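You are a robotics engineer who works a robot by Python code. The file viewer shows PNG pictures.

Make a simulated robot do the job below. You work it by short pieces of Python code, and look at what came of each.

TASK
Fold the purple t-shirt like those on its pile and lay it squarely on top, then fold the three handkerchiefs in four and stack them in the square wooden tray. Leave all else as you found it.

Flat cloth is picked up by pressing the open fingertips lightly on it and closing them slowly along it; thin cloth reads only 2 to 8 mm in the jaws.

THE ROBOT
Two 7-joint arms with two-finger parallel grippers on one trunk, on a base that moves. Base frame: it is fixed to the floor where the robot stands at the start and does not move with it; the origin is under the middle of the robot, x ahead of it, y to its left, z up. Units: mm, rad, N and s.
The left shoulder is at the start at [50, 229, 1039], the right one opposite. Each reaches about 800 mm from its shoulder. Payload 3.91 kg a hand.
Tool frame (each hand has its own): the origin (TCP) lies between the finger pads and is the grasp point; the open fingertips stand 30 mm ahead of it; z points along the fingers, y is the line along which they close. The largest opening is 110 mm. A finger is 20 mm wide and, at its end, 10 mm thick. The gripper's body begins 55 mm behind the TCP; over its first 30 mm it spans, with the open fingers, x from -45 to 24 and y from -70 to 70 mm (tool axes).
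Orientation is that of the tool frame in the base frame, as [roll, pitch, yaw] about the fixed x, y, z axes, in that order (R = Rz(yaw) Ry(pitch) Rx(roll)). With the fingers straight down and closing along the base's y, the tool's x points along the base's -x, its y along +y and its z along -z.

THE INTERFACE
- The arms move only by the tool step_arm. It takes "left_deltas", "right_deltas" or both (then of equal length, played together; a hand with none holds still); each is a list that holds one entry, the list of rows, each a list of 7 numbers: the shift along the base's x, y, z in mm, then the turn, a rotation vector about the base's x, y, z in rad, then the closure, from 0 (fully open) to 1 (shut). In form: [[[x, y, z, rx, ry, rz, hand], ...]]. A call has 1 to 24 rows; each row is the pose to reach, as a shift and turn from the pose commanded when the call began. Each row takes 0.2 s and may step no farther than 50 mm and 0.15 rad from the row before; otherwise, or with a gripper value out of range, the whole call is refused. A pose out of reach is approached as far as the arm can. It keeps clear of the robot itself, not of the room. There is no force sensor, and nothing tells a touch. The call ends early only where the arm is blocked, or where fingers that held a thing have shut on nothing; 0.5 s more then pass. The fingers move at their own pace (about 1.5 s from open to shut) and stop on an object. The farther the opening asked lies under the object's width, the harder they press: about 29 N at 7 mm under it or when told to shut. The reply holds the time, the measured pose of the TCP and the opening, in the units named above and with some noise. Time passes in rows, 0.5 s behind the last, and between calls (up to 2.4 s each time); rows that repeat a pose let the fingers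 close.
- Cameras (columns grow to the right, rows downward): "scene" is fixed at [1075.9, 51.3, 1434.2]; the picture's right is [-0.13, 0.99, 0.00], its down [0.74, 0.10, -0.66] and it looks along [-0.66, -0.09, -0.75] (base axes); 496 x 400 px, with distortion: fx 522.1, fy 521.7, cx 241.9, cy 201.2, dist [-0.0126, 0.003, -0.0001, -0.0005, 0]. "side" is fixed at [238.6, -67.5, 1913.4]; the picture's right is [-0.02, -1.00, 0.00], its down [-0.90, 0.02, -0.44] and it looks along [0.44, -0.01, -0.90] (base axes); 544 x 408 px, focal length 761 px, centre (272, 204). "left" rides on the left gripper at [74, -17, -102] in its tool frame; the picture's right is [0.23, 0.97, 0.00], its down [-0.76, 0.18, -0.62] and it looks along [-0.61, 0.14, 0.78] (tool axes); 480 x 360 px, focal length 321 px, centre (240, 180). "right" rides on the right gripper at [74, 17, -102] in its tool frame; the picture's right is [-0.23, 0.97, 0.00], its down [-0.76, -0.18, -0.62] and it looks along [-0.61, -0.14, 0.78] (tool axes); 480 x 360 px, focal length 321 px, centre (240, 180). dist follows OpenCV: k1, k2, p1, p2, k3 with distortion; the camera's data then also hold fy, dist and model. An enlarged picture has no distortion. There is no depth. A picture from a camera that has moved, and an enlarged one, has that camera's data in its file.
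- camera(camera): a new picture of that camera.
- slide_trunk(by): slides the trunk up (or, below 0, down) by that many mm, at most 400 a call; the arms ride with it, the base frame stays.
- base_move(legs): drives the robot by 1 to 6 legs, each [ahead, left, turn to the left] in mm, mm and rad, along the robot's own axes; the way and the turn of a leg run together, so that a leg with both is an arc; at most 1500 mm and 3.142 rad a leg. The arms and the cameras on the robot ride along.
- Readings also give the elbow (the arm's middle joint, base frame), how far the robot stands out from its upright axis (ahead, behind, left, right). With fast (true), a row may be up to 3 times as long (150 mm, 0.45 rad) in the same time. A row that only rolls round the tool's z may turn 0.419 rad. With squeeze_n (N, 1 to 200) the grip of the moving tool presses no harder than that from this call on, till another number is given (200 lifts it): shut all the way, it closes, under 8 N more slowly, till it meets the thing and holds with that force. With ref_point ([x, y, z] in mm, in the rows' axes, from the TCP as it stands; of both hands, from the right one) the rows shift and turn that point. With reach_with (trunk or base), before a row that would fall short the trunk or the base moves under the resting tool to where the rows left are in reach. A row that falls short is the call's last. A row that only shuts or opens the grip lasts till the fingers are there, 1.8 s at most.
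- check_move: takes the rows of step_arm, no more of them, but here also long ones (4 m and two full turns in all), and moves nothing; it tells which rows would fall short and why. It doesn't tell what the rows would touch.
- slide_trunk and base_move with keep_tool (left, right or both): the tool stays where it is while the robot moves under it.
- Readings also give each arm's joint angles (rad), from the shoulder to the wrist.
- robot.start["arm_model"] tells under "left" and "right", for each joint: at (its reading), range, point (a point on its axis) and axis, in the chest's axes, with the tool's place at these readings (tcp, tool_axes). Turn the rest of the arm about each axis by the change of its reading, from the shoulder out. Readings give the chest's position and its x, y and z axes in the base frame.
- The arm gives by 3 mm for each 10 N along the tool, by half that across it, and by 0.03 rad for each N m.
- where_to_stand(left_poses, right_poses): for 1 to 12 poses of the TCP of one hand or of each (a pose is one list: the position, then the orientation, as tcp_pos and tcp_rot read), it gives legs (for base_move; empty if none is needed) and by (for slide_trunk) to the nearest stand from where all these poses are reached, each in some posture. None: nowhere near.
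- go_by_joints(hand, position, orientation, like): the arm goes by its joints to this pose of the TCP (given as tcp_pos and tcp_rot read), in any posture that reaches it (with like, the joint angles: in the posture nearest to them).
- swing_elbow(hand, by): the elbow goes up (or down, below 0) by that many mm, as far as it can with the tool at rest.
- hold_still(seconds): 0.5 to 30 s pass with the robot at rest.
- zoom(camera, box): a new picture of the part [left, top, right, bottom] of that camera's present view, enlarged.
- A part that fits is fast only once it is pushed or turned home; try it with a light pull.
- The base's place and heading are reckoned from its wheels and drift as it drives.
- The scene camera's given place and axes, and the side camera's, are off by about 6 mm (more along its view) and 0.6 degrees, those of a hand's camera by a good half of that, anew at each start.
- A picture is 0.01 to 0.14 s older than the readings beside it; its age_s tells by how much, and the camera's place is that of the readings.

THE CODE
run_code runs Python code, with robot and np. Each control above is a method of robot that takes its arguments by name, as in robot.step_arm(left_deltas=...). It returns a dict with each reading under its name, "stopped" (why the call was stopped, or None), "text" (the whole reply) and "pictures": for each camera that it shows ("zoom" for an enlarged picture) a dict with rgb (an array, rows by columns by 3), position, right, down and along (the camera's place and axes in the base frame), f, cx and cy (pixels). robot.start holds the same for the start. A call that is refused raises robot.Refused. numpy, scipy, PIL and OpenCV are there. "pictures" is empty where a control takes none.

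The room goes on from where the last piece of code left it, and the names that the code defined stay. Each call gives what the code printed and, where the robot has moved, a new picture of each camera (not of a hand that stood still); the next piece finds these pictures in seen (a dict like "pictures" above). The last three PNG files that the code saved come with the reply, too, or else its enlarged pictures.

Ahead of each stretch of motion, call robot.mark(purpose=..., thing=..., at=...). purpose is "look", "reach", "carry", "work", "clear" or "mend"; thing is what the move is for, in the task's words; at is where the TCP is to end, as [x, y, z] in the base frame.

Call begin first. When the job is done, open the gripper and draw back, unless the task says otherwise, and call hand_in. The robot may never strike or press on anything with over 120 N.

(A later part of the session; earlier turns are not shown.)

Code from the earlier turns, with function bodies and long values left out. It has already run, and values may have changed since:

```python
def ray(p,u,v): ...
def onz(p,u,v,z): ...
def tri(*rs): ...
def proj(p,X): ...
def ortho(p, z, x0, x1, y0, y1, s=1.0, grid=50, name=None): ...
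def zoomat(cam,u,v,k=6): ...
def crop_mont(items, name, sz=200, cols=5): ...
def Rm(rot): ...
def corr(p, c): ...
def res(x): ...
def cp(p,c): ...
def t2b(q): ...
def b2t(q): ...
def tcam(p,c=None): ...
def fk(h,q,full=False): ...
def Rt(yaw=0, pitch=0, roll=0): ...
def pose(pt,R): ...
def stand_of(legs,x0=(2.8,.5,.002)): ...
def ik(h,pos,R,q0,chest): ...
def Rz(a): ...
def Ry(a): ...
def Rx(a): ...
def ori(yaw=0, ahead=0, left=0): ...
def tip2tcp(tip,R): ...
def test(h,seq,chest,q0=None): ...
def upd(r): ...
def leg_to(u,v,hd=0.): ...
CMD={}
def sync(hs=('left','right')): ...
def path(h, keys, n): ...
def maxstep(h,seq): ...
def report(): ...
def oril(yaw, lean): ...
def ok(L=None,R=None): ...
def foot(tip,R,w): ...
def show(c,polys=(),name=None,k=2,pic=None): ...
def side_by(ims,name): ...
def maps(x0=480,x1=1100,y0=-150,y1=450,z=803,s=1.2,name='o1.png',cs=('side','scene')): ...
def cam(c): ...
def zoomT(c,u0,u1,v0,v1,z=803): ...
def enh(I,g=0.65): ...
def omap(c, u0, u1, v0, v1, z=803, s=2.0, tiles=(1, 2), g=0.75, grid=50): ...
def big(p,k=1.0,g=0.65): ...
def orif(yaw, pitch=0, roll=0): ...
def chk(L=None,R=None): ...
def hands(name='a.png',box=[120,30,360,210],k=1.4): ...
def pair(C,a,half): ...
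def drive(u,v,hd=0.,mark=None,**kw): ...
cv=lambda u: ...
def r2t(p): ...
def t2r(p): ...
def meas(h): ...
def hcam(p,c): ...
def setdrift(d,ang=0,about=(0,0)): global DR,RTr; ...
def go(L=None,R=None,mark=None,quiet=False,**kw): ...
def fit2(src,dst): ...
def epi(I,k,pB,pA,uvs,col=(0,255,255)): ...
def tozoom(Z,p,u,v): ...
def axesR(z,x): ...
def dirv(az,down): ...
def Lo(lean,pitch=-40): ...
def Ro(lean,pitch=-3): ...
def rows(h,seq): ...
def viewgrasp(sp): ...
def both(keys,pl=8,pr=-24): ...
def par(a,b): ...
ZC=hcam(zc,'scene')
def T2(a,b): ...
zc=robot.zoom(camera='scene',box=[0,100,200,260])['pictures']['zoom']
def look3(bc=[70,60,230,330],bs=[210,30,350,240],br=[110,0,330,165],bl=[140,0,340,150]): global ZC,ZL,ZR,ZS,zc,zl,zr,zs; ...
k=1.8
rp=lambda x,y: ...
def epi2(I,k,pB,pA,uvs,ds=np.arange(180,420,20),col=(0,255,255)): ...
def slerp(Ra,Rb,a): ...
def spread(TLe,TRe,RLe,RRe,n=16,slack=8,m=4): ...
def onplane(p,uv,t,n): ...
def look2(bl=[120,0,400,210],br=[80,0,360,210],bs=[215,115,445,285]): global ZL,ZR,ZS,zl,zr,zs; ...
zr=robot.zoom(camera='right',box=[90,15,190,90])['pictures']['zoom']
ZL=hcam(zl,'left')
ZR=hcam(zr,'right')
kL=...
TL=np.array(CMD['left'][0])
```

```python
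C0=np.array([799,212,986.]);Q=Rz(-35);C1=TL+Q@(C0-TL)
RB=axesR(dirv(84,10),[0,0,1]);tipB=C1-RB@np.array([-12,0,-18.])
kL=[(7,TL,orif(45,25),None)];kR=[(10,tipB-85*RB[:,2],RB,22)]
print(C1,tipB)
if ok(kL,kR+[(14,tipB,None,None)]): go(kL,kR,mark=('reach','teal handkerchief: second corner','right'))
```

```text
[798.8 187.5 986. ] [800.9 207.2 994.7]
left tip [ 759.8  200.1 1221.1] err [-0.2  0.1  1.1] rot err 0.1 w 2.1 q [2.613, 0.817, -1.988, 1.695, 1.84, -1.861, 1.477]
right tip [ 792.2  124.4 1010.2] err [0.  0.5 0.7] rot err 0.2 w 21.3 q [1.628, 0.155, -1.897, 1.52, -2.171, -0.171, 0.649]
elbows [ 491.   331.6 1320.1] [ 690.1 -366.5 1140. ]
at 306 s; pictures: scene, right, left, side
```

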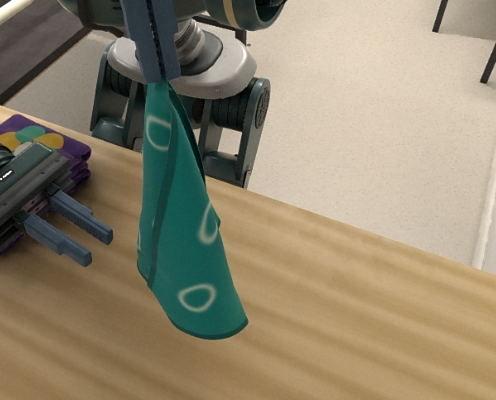

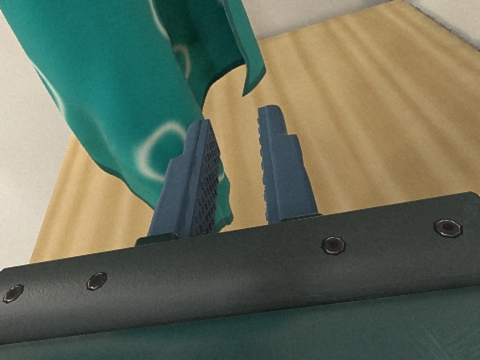

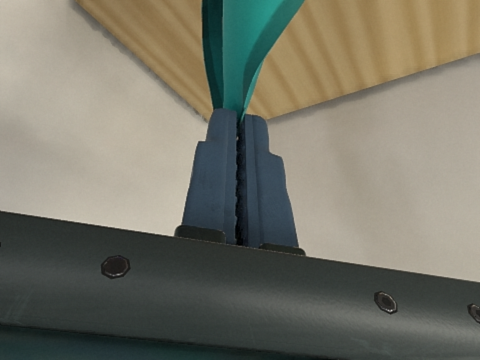

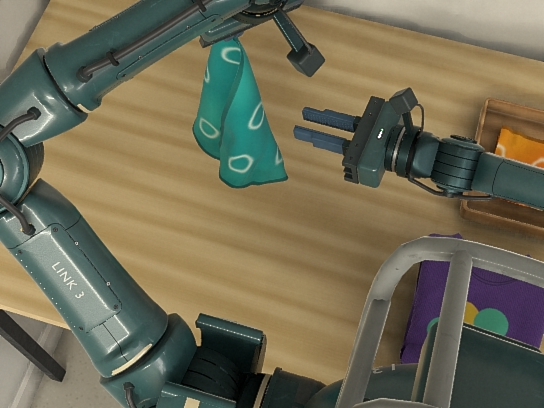

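```python
look3(bc=[70,180,260,340],bs=[180,50,340,190],br=[130,0,330,150],bl=[140,0,340,150])
```

```text
at 307 s; pictures: a.png, b.png
```

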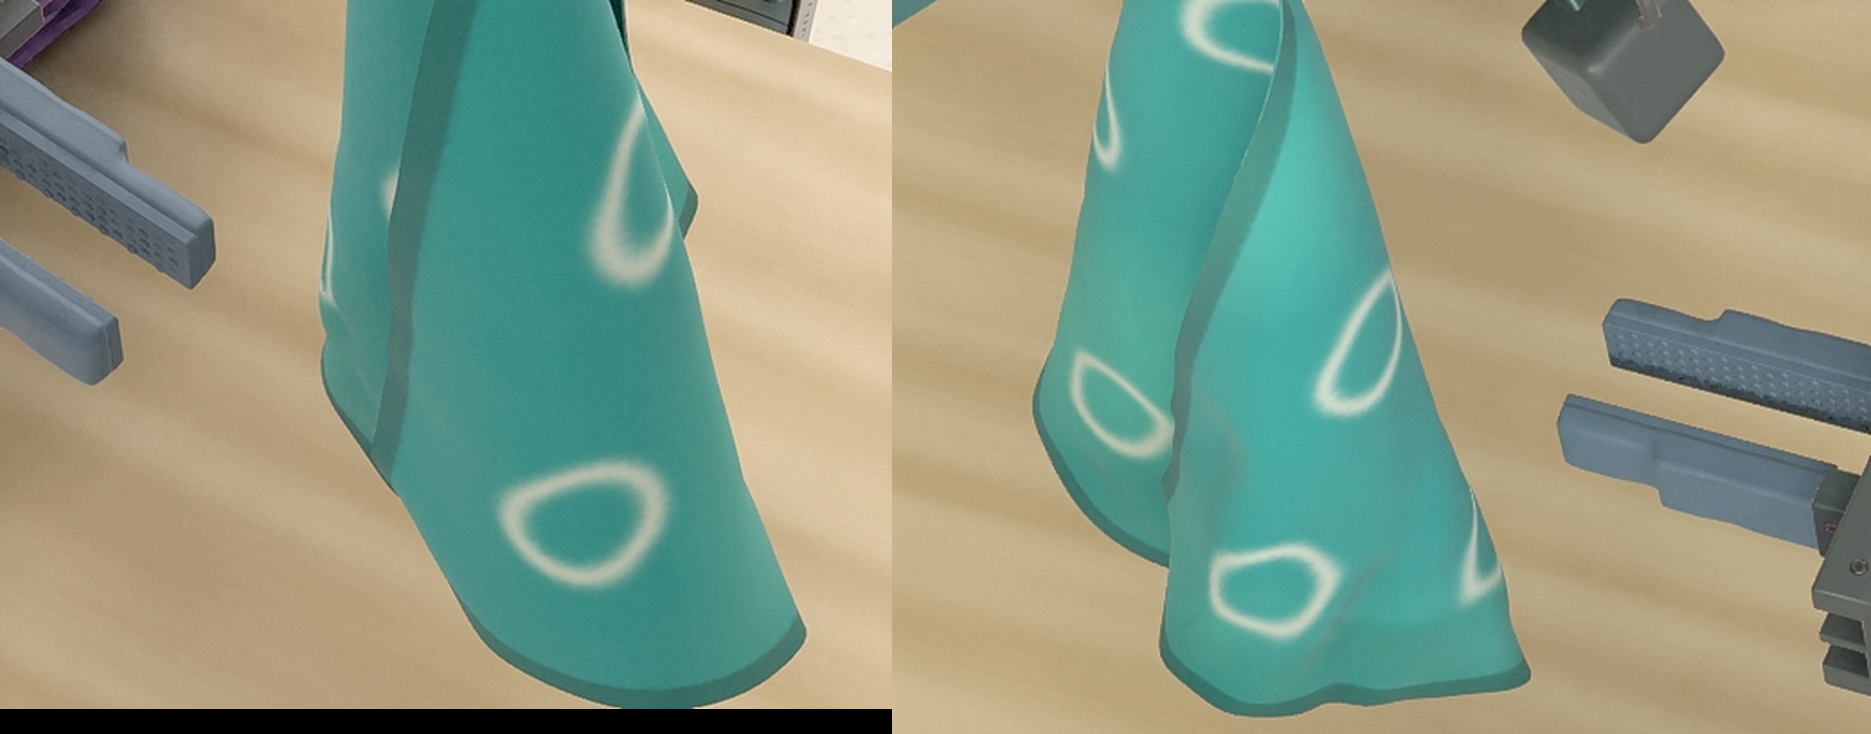

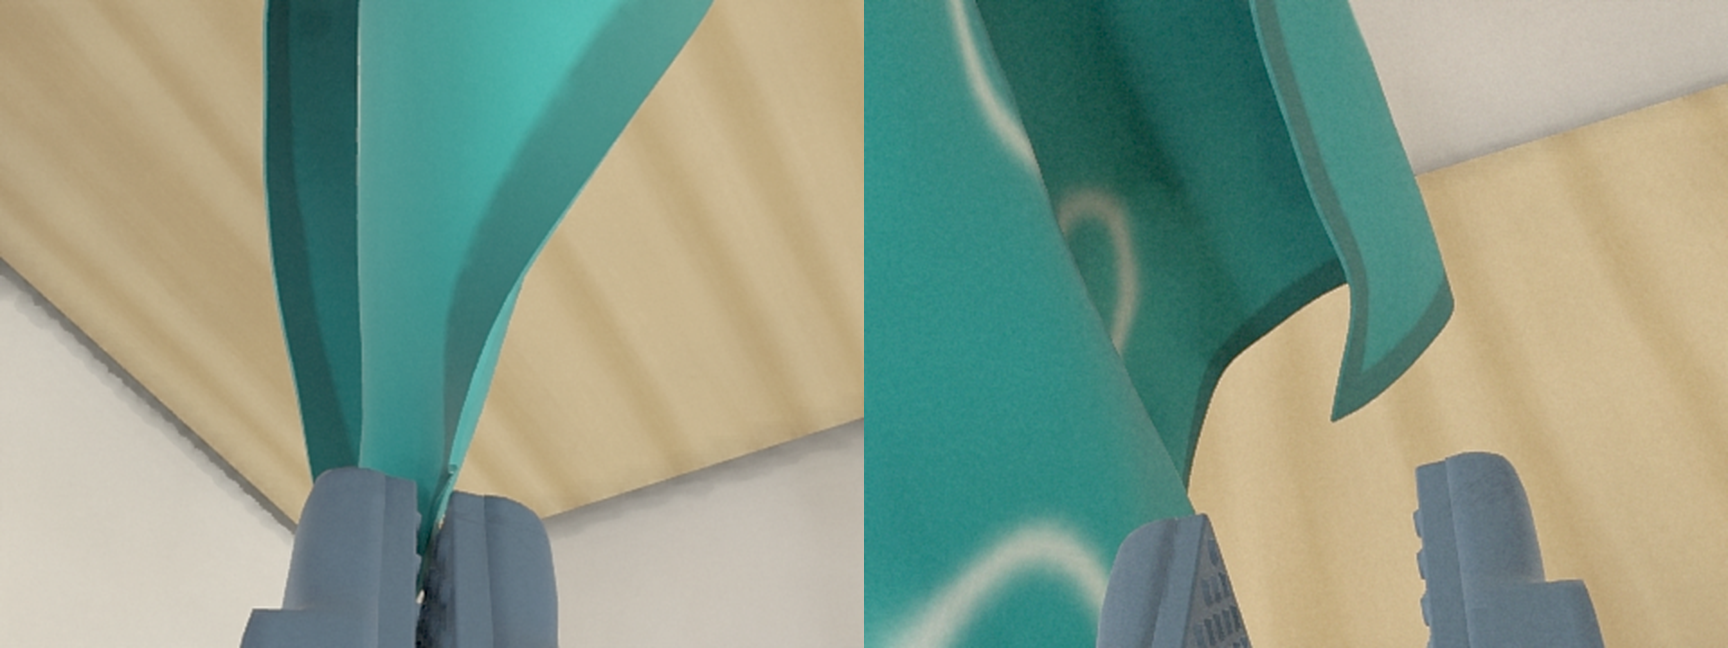

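```python
t,R_=CMD['right'][:2]
def T3(a,b):
    X,e=tri(ray(ZR,*rp(*a)),ray(ZC,b[0]/k,b[1]/k));print(X.round(1),e,'tool',((X-t)@R_).round(1));return X
Cc=T3((1333,421),(369,457));T3((1450,320),(470,615));T3((1350,300),(388,330));T3((1417,466),(108,322));T3((1200,514),(198,236))
zr2=robot.zoom(camera='right',box=[130,0,330,150])['pictures']['zoom'];print(np.abs(zr2['rgb'].astype(int)-zr['rgb']).max(2).__gt__(40).sum())
```

```text
[797.3 177.7 993.5] [0.6, 0.6] tool [-6.4 -0.5 56. ]
[818.8 213.4 983. ] [2.1, 2.1] tool [-10.1  17.1  95. ]
[ 793.   175.2 1018.6] [12.5, 12.5] tool [17.9 -4.5 48.7]
[ 805.2  121.6 1022.7] [0.1, 0.1] tool [12.9 13.2 -3.2]
[ 779.9  125.9 1022.4] [2.6, 2.6] tool [ 12.9 -12.4  -1.5]
8162
at 308 s; pictures: 694_zoom.png
```

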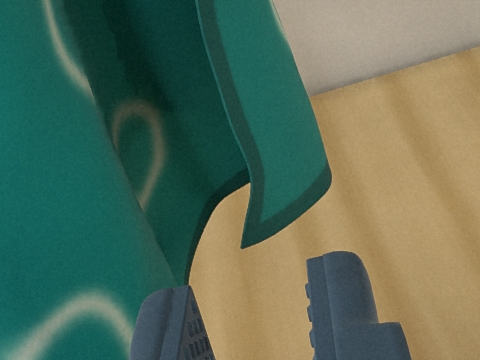

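```python
zr=robot.zoom(camera='right',box=[130,0,330,150])['pictures']['zoom'];zc=robot.zoom(camera='scene',box=[70,180,260,340])['pictures']['zoom'];ZR=hcam(zr,'right');ZC=hcam(zc,'scene')
print(np.abs(zr2['rgb'].astype(int)-zr['rgb']).max(2).__gt__(40).sum())
side_by([big(zr,1.8),big(zc,1.8)],'a.png')
```

```text
0
at 308 s; pictures: a.png
```

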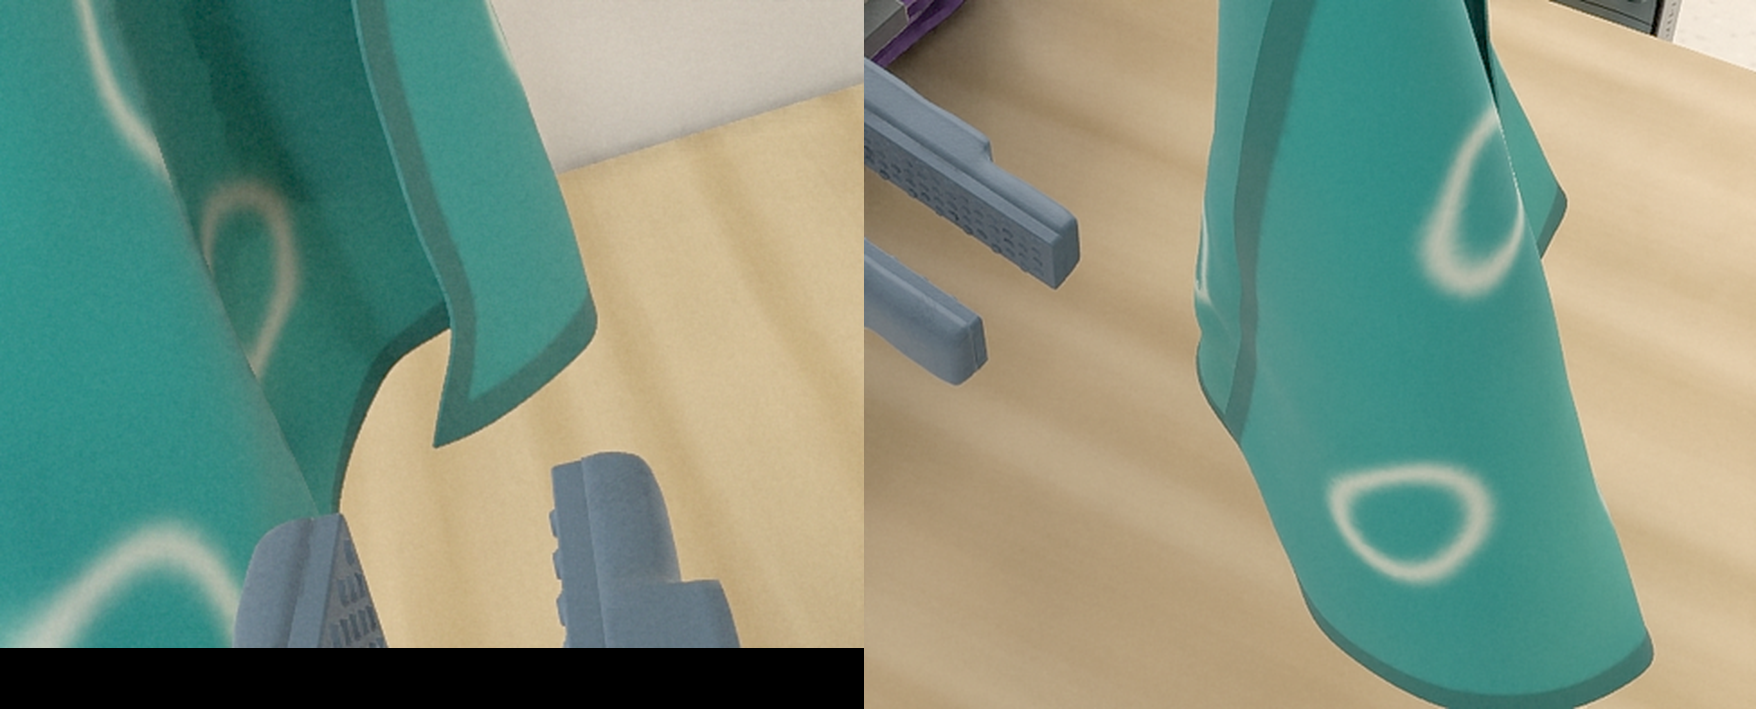

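```python
Cc=T3((434+864,447),(358,428));Cc=Cc-R_@np.array([2.5,0.4,-2.0])
RB2=axesR(dirv(78,10),[0,0,1]);tipB=Cc-RB2@np.array([-12,-3.5,-18.])
print((tipB-t)@R_)
kR=[(3,tipB-28*RB2[:,2],RB2,20),(5,tipB,None,20),(8,None,None,0),(9,None,None,0)]
if ok(None,kR): go(None,kR,mark=('reach','teal handkerchief: second corner','right'))
zc=robot.zoom(camera='scene',box=[70,180,260,340])['pictures']['zoom'];zr=robot.zoom(camera='right',box=[150,30,350,180])['pictures']['zoom']
side_by([big(zr,1.8),big(zc,1.8)],'a.png')
```

```text
[791.9 172.  994.5] [0.3, 0.3] tool [-6.4 -5.3 49.7]
[ 3.  -0.1 69.2]
left tip [ 759.8  200.  1221.1] err [-0.2  0.   1.1] rot err 0.1 w 2.1 q [2.613, 0.817, -1.988, 1.695, 1.84, -1.861, 1.477]
right tip [ 799.2  192.5 1000.8] err [-0.   0.3  0.4] rot err 0.2 w 1.8 q [1.388, -0.023, -1.635, 1.349, -2.204, 0.087, 0.476]
elbows [ 491.   331.6 1320.1] [ 683.9 -309.5 1070.9]
at 311 s; pictures: scene, right, side, a.png
```

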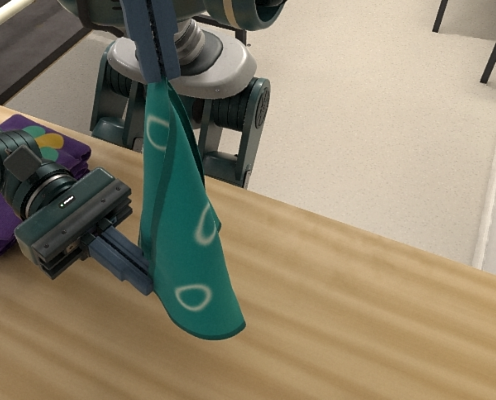

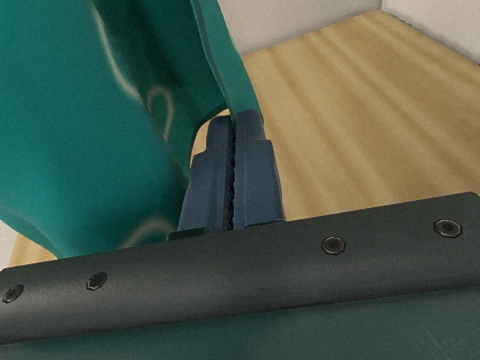

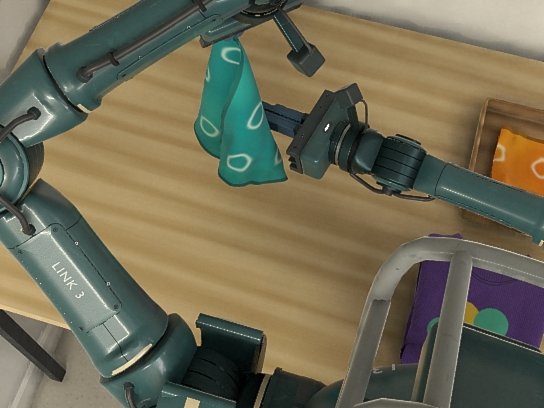

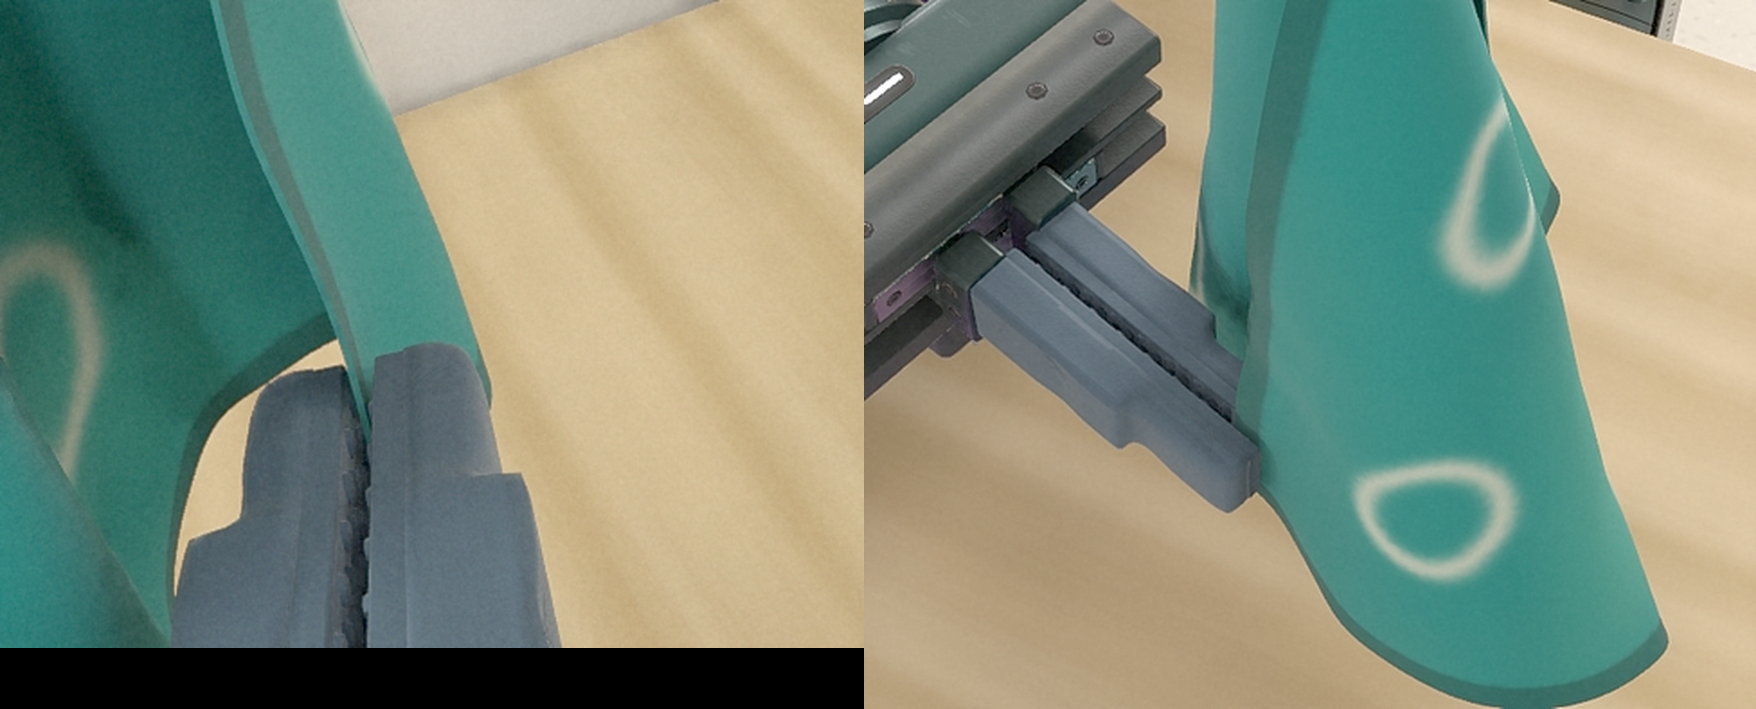

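```python
def Lm(lean,p=40): return Ry(-lean)@orif(-90,p,0)
kL,kR=spread((705,190,1106),(705,-36,1112),Lm(0),Ro(0,-4),n=20,slack=14)
if ok(kL,kR): go(kL,kR,mark=('work','teal handkerchief: spread it','right'))
```

```text
left tip [ 704.5  189.5 1107.2] err [-0.5 -0.5  1.2] rot err 0.3 w 2.1 q [2.283, 1.375, -1.913, 1.761, 2.409, -1.585, -1.075]
right tip [ 704.8  -36.6 1113.2] err [-0.2 -0.6  1.2] rot err 0.2 w 1.8 q [2.142, 0.086, -1.593, 1.47, -0.995, 1.581, -0.159]
elbows [ 433.8  417.7 1176.1] [ 641.6 -344.8 1296.9]
at 316 s; pictures: scene, right, left, side
```

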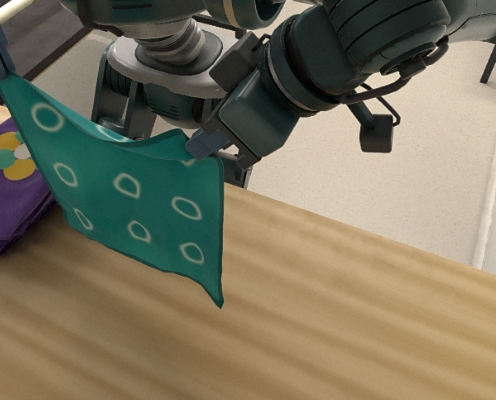

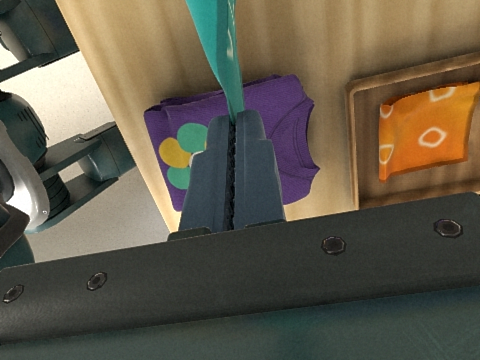

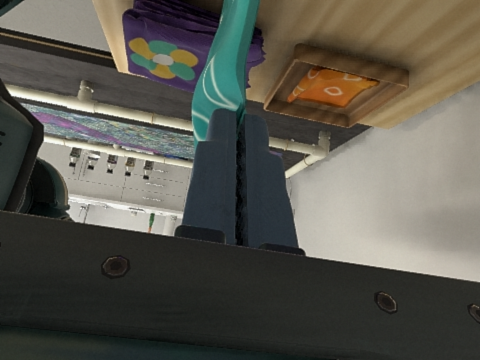

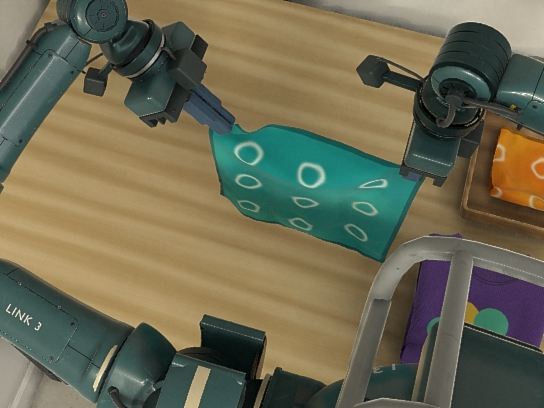

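```python
look3(bc=[0,30,260,300],bs=[200,70,450,280],br=[120,0,360,180],bl=[120,0,360,180])
```

```text
at 317 s; pictures: a.png, b.png
```

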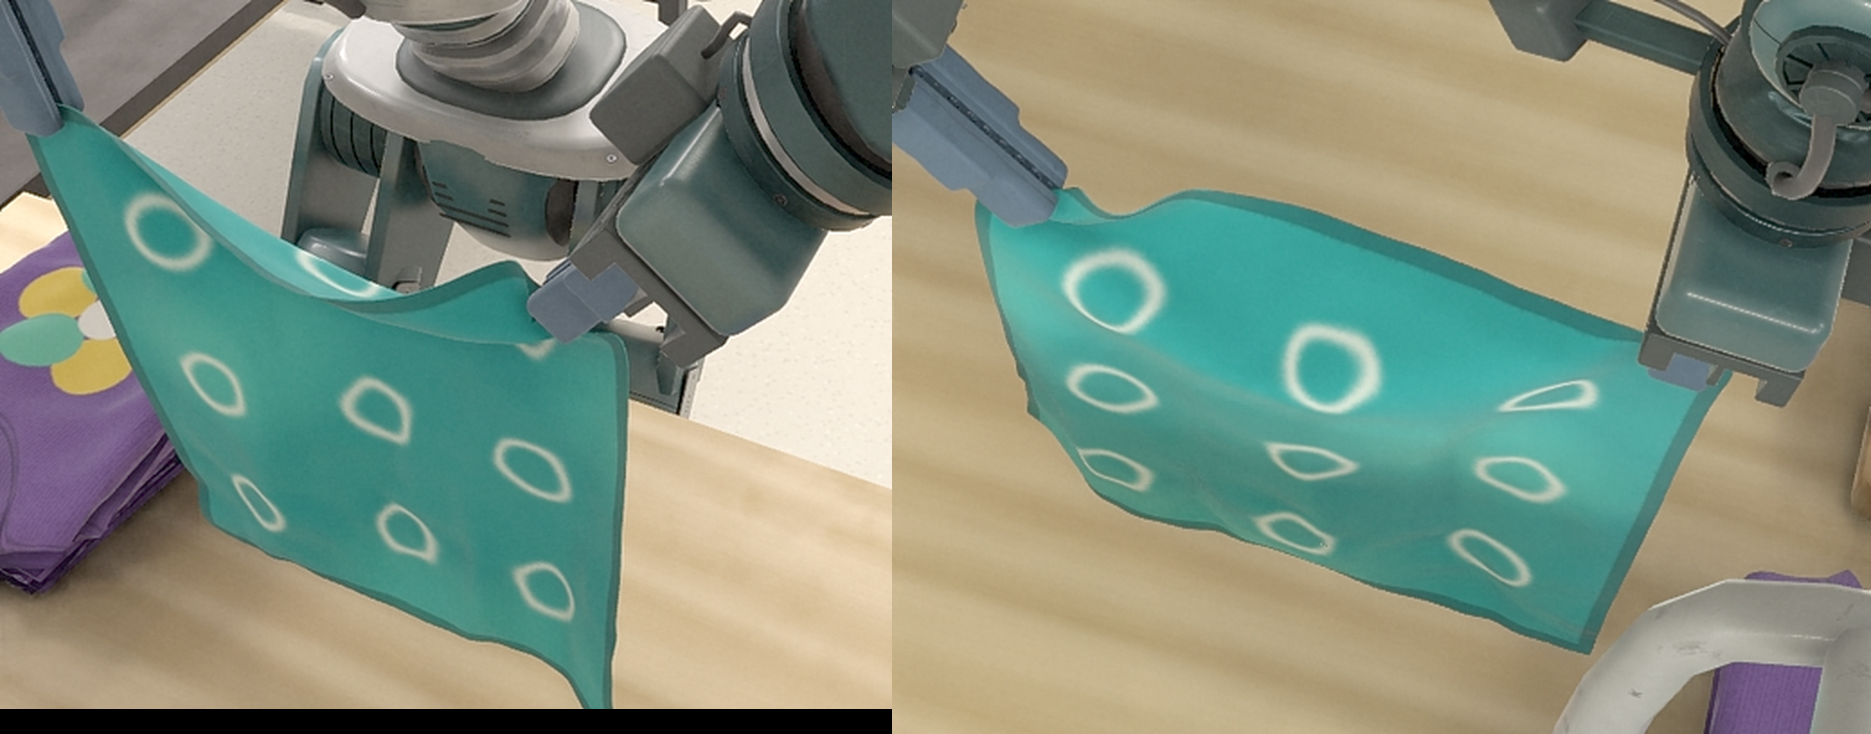

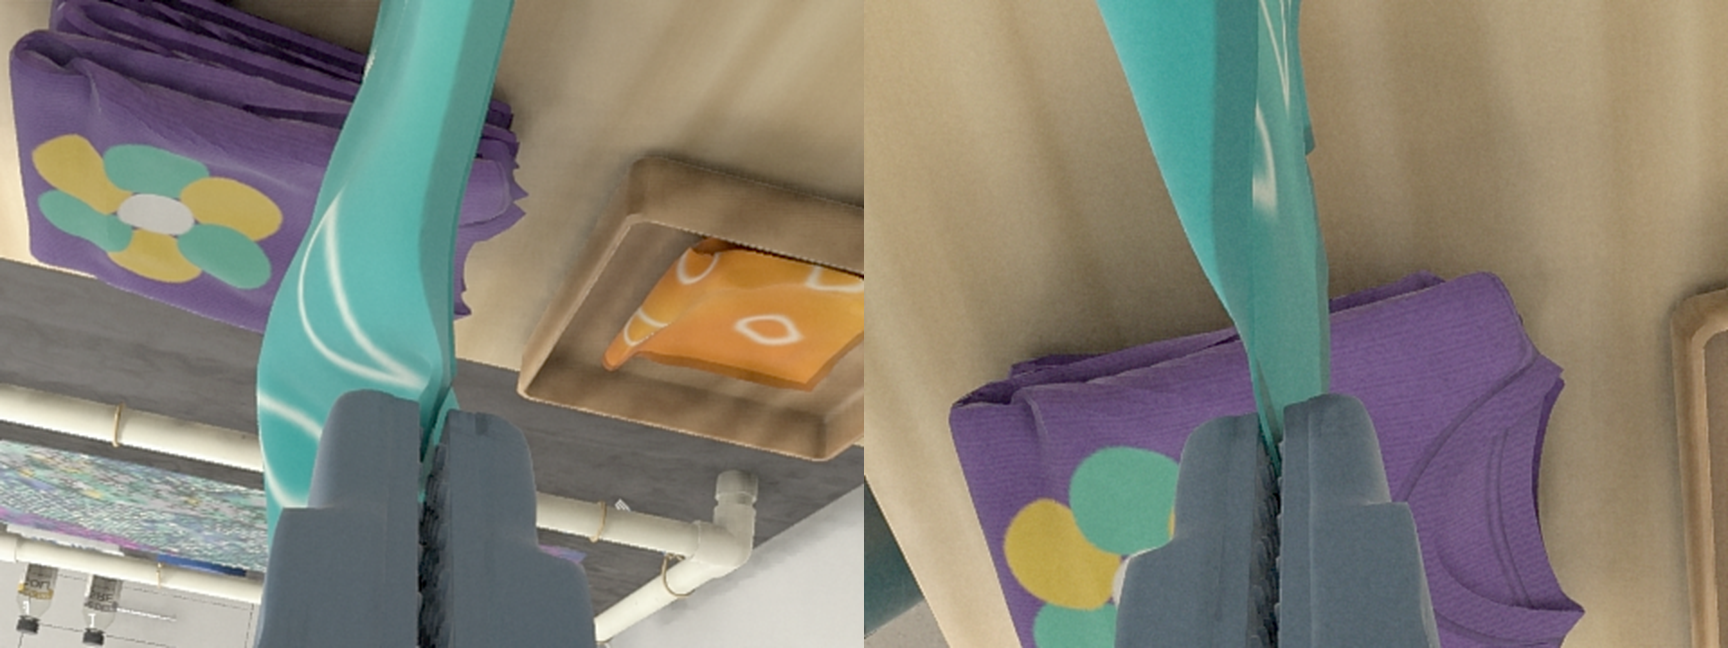

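```python
zc=robot.zoom(camera='scene',box=[0,60,260,320])['pictures']['zoom'];ZC=hcam(zc,'scene');zs=robot.zoom(camera='side',box=[200,70,450,280])['pictures']['zoom'];ZS=hcam(zs,'side')
side_by([big(zc,1.8),big(zs,1.8)],'a.png')
```

```text
at 317 s; pictures: a.png
```

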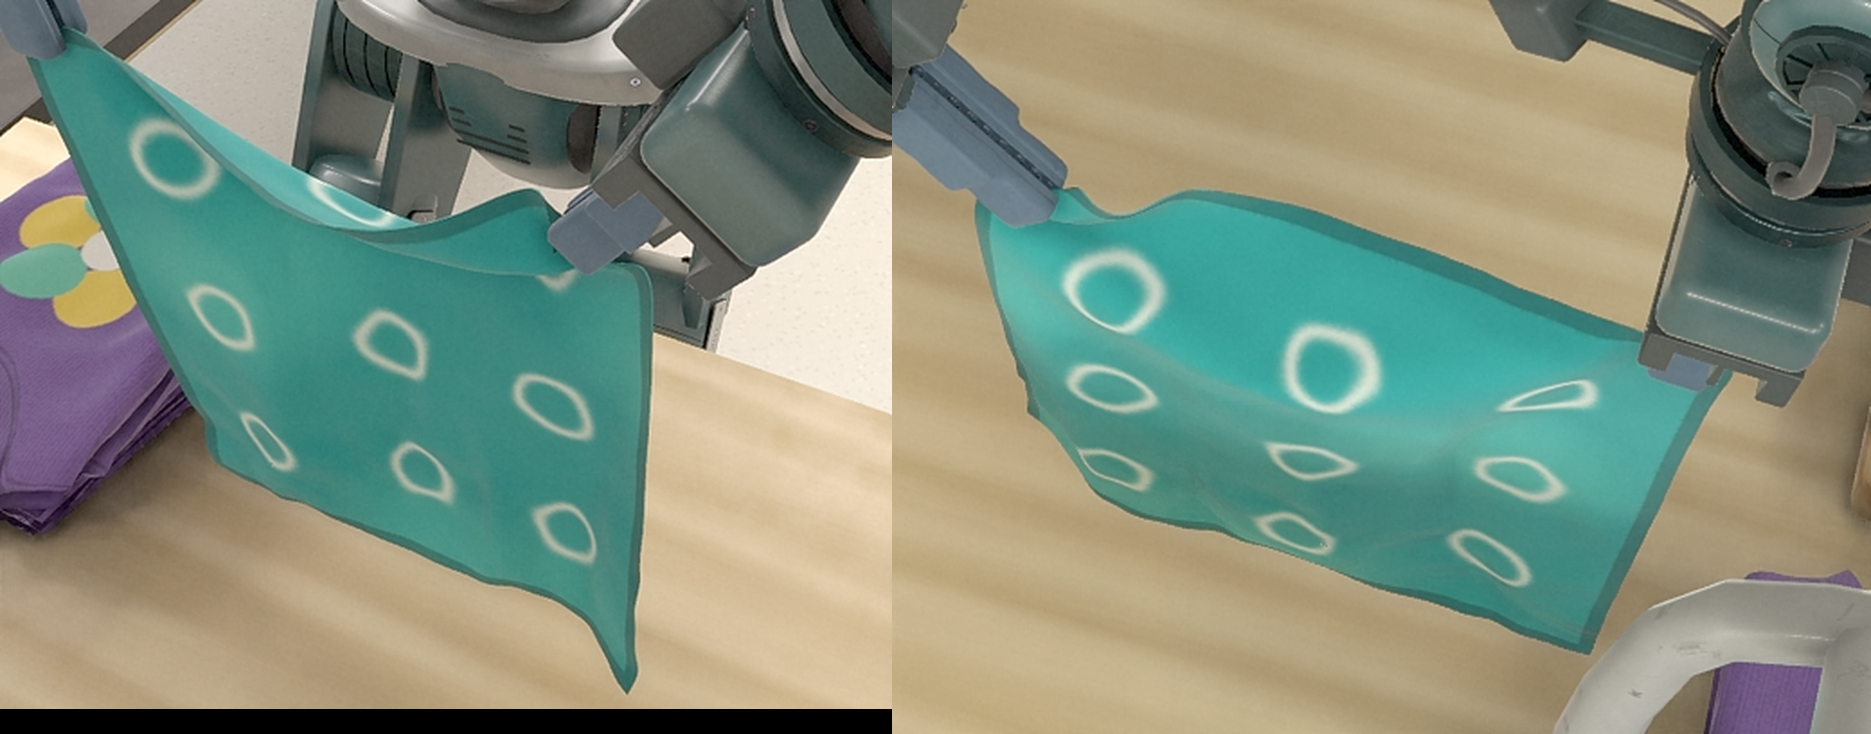

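```python
def T4(a,b):
    X,e=tri(ray(ZC,a[0]/k,a[1]/k),ray(ZS,(b[0]-892)/k,b[1]/k));print(X.round(1),e);return X
bl=T4((627,693),(1030,412));br=T4((213,460),(1590,653));T4((648,272),(977,207));T4((590,622),(1095,490));T4((530,190),(1075,188))
for a,b in(((175,158),(1550,397)),((222,317),(1520,478)),((268,441),(1490,557)),((391,345),(1311,462)),((422,472),(1295,533)),((553,406),(1112,388)),((565,533),(1113,470))): T4(a,b)
```

```text
[736.6 217.6 863.7] [1.9, 1.9]
[700.8 -41.6 852.5] [1.2, 1.2]
[ 700.5  215.  1093.1] [0.2, 0.2]
[709.6 181.9 859.4] [0.4, 0.4]
[ 704.4  176.5 1118.8] [2.6, 2.6]
[ 698.4    4.  1067.8] [0.1, 0.1]
[705.6   6.8 985. ] [0.1, 0.1]
[707.8  10.3 903.1] [0.1, 0.1]
[689.3  84.3 986.1] [0.6, 0.6]
[694.4  89.1 905.8] [0.3, 0.3]
[694.7 166.  991.9] [0.0, 0.0]
[699.  168.2 909.4] [0.7, 0.7]
at 317 s; pictures: none, as the robot has not moved
```

```python
vL,vR=193,-43
prof=[(3,680,1078,0,48),(5,698,1054,0,50),(8,762,1040,0,50),(11,834,996,0,48),(14,897,942,0,45)]
kL=[(n,(u,vL,z-12),Lm(le,p),None) for n,u,z,le,p in prof];kR=[(n,(u,vR,z),Ro(le,-4),None) for n,u,z,le,p in prof]
if ok(kL,kR):
    go(kL,kR,mark=('work','teal handkerchief: first fold','right'))
    look2(bl=[0,0,480,360],br=[0,0,480,360],bs=[205,55,445,275])
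```

```text
left tip [896.6 192.5 931. ] err [-0.4 -0.5  1. ] rot err 0.1 w 2.1 q [1.581, 0.808, -1.78, 0.841, 2.501, -1.463, -1.669]
right tip [896.6 -42.4 941.6] err [-0.4  0.6 -0.4] rot err 0.4 w 1.8 q [1.719, -0.173, -1.817, 0.656, -1.213, 1.473, -0.761]
elbows [ 599.   330.9 1126.9] [ 678.2 -264.8 1169.1]
at 321 s; pictures: scene, right, left, side, a.png, b.png
```

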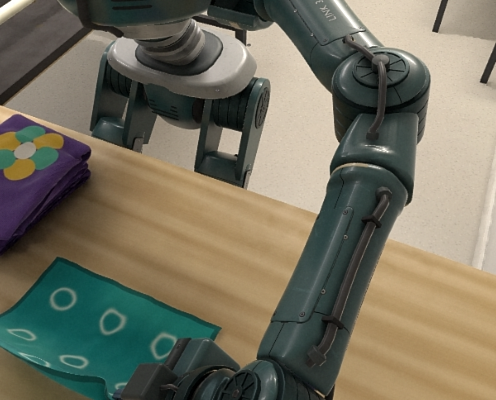

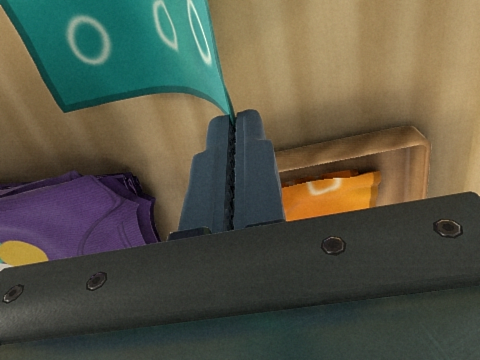

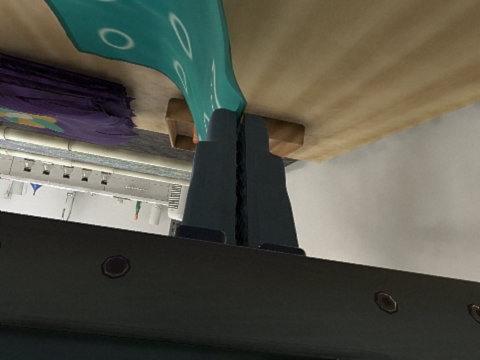

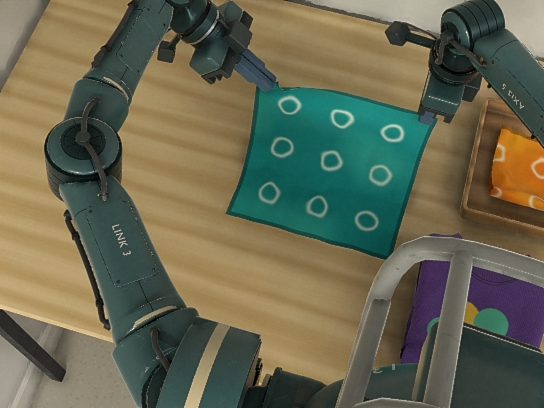

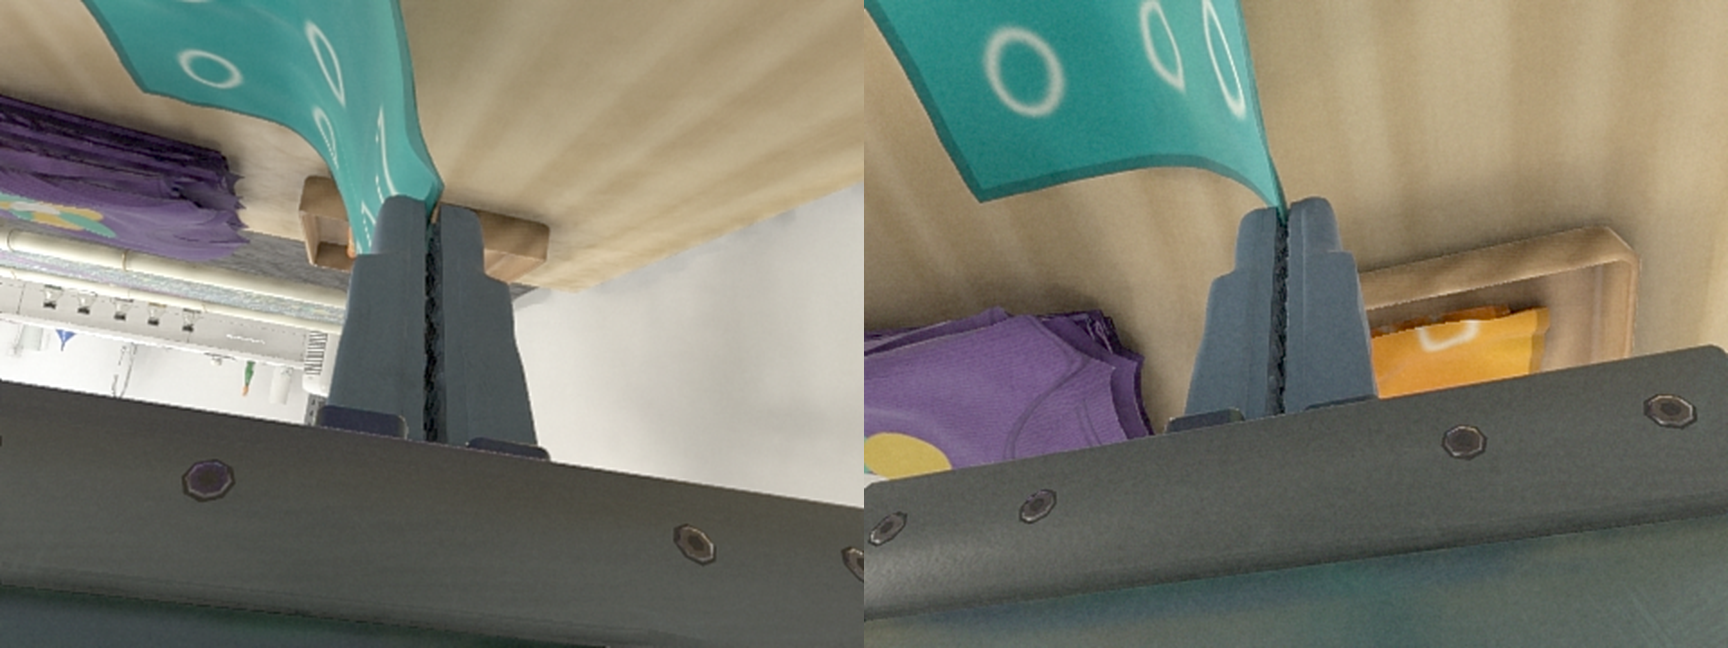

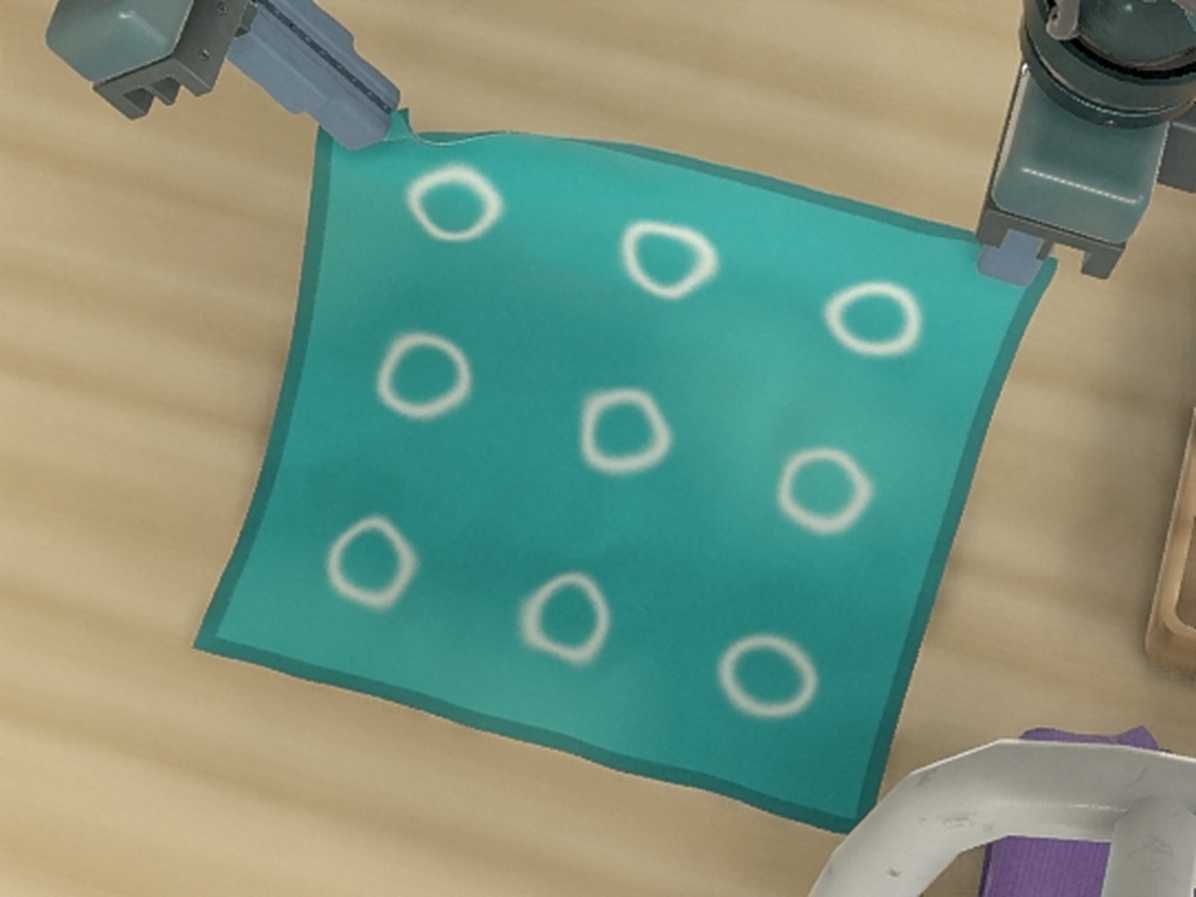

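```python
S=hcam(seen['scene'],'scene')
print('BL',onz(ZS,194/2.2,647/2.2,801),onz(S,221.5,328,801),'BR',onz(ZS,870/2.2,838/2.2,801),onz(S,57,257,801),onz(ZR,(979-864)/k,202/k,800),onz(ZL,143/k,93/k,801))
for h,pts in(('left',[(320,125),(408,108),(312,200),(430,135)]),('right',[(1057,257),(975,238),(1020,330)])):
    t,R_=CMD[h][:2]
    for p in pts: X=onplane(ZS,(p[0]/2.2,p[1]/2.2),t,R_[:,1]);print(h,p,(X-t).round(1))
t,R_=CMD['left'][:2];print(proj(ZS,np.array([t+R_@[a,-11,0] for a in(-10,10)]))*2.2)
t,R_=CMD['right'][:2];print(proj(ZS,np.array([t+R_@[a,-11,0] for a in(-10,10)]))*2.2)
```

```text
BL [721.8 215.8 801. ] [721.6 216.5 801. ] BR [719.1 -54.7 801. ] [720.1 -53.6 801. ] [725.  -54.4 800. ] [719.5 -64.7 801. ]
left (320, 125) [  0.   23.4 -18. ]
left (408, 108) [  0.  -11.3   7.6]
left (312, 200) [  0.   27.4 -71.8]
left (430, 135) [  0.  -20.1  -6.4]
right (1057, 257) [  0.  -19.4   3.3]
right (975, 238) [ 0.  10.6  2.5]
right (1020, 330) [  0.  -16.1 -49.7]
[[389.  129.8]
 [352.7 142.3]]
[[1023.3  281.6]
 [ 969.8  266. ]]
at 321 s; pictures: none, as the robot has not moved
```

```python
pR=[(3,890,905,2),(6,855,908,11),(9,808,888,22),(12,764,850,30),(14,744,825,32)]
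pL=[(3,890,895,2,44),(6,856,897,10,42),(9,814,879,19,40),(12,775,846,25,38),(14,757,825,26,38)]
kL=[(n,(u,195,z),Lm(le,p),None) for n,u,z,le,p in pL];kR=[(n,(u,-40,z),Ro(le,-4),None) for n,u,z,le in pR]
if ok(kL,kR):
    go(kL,kR,mark=('work','teal handkerchief: first fold','right'))
    look2(bl=[0,0,360,270],br=[80,0,400,240],bs=[205,115,445,285])
    big(robot.zoom(camera='scene',box=[0,230,260,400])['pictures']['zoom'],2.2).save('c.png')
```

```text
left tip [756.7 194.7 825.9] err [-0.3 -0.3  0.9] rot err 0.1 w 2.1 q [1.391, 1.443, -1.857, 1.84, 2.224, -0.618, -1.859]
right tip [744.3 -39.9 825.3] err [0.3 0.1 0.3] rot err 0.2 w 1.8 q [1.843, -0.119, -2.187, 1.864, -2.096, 1.084, 0.639]
elbows [ 426.   422.3 1112.9] [ 677.3 -284.5 1199.9]
at 324 s; pictures: scene, right, left, side, a.png, b.png, c.png
```

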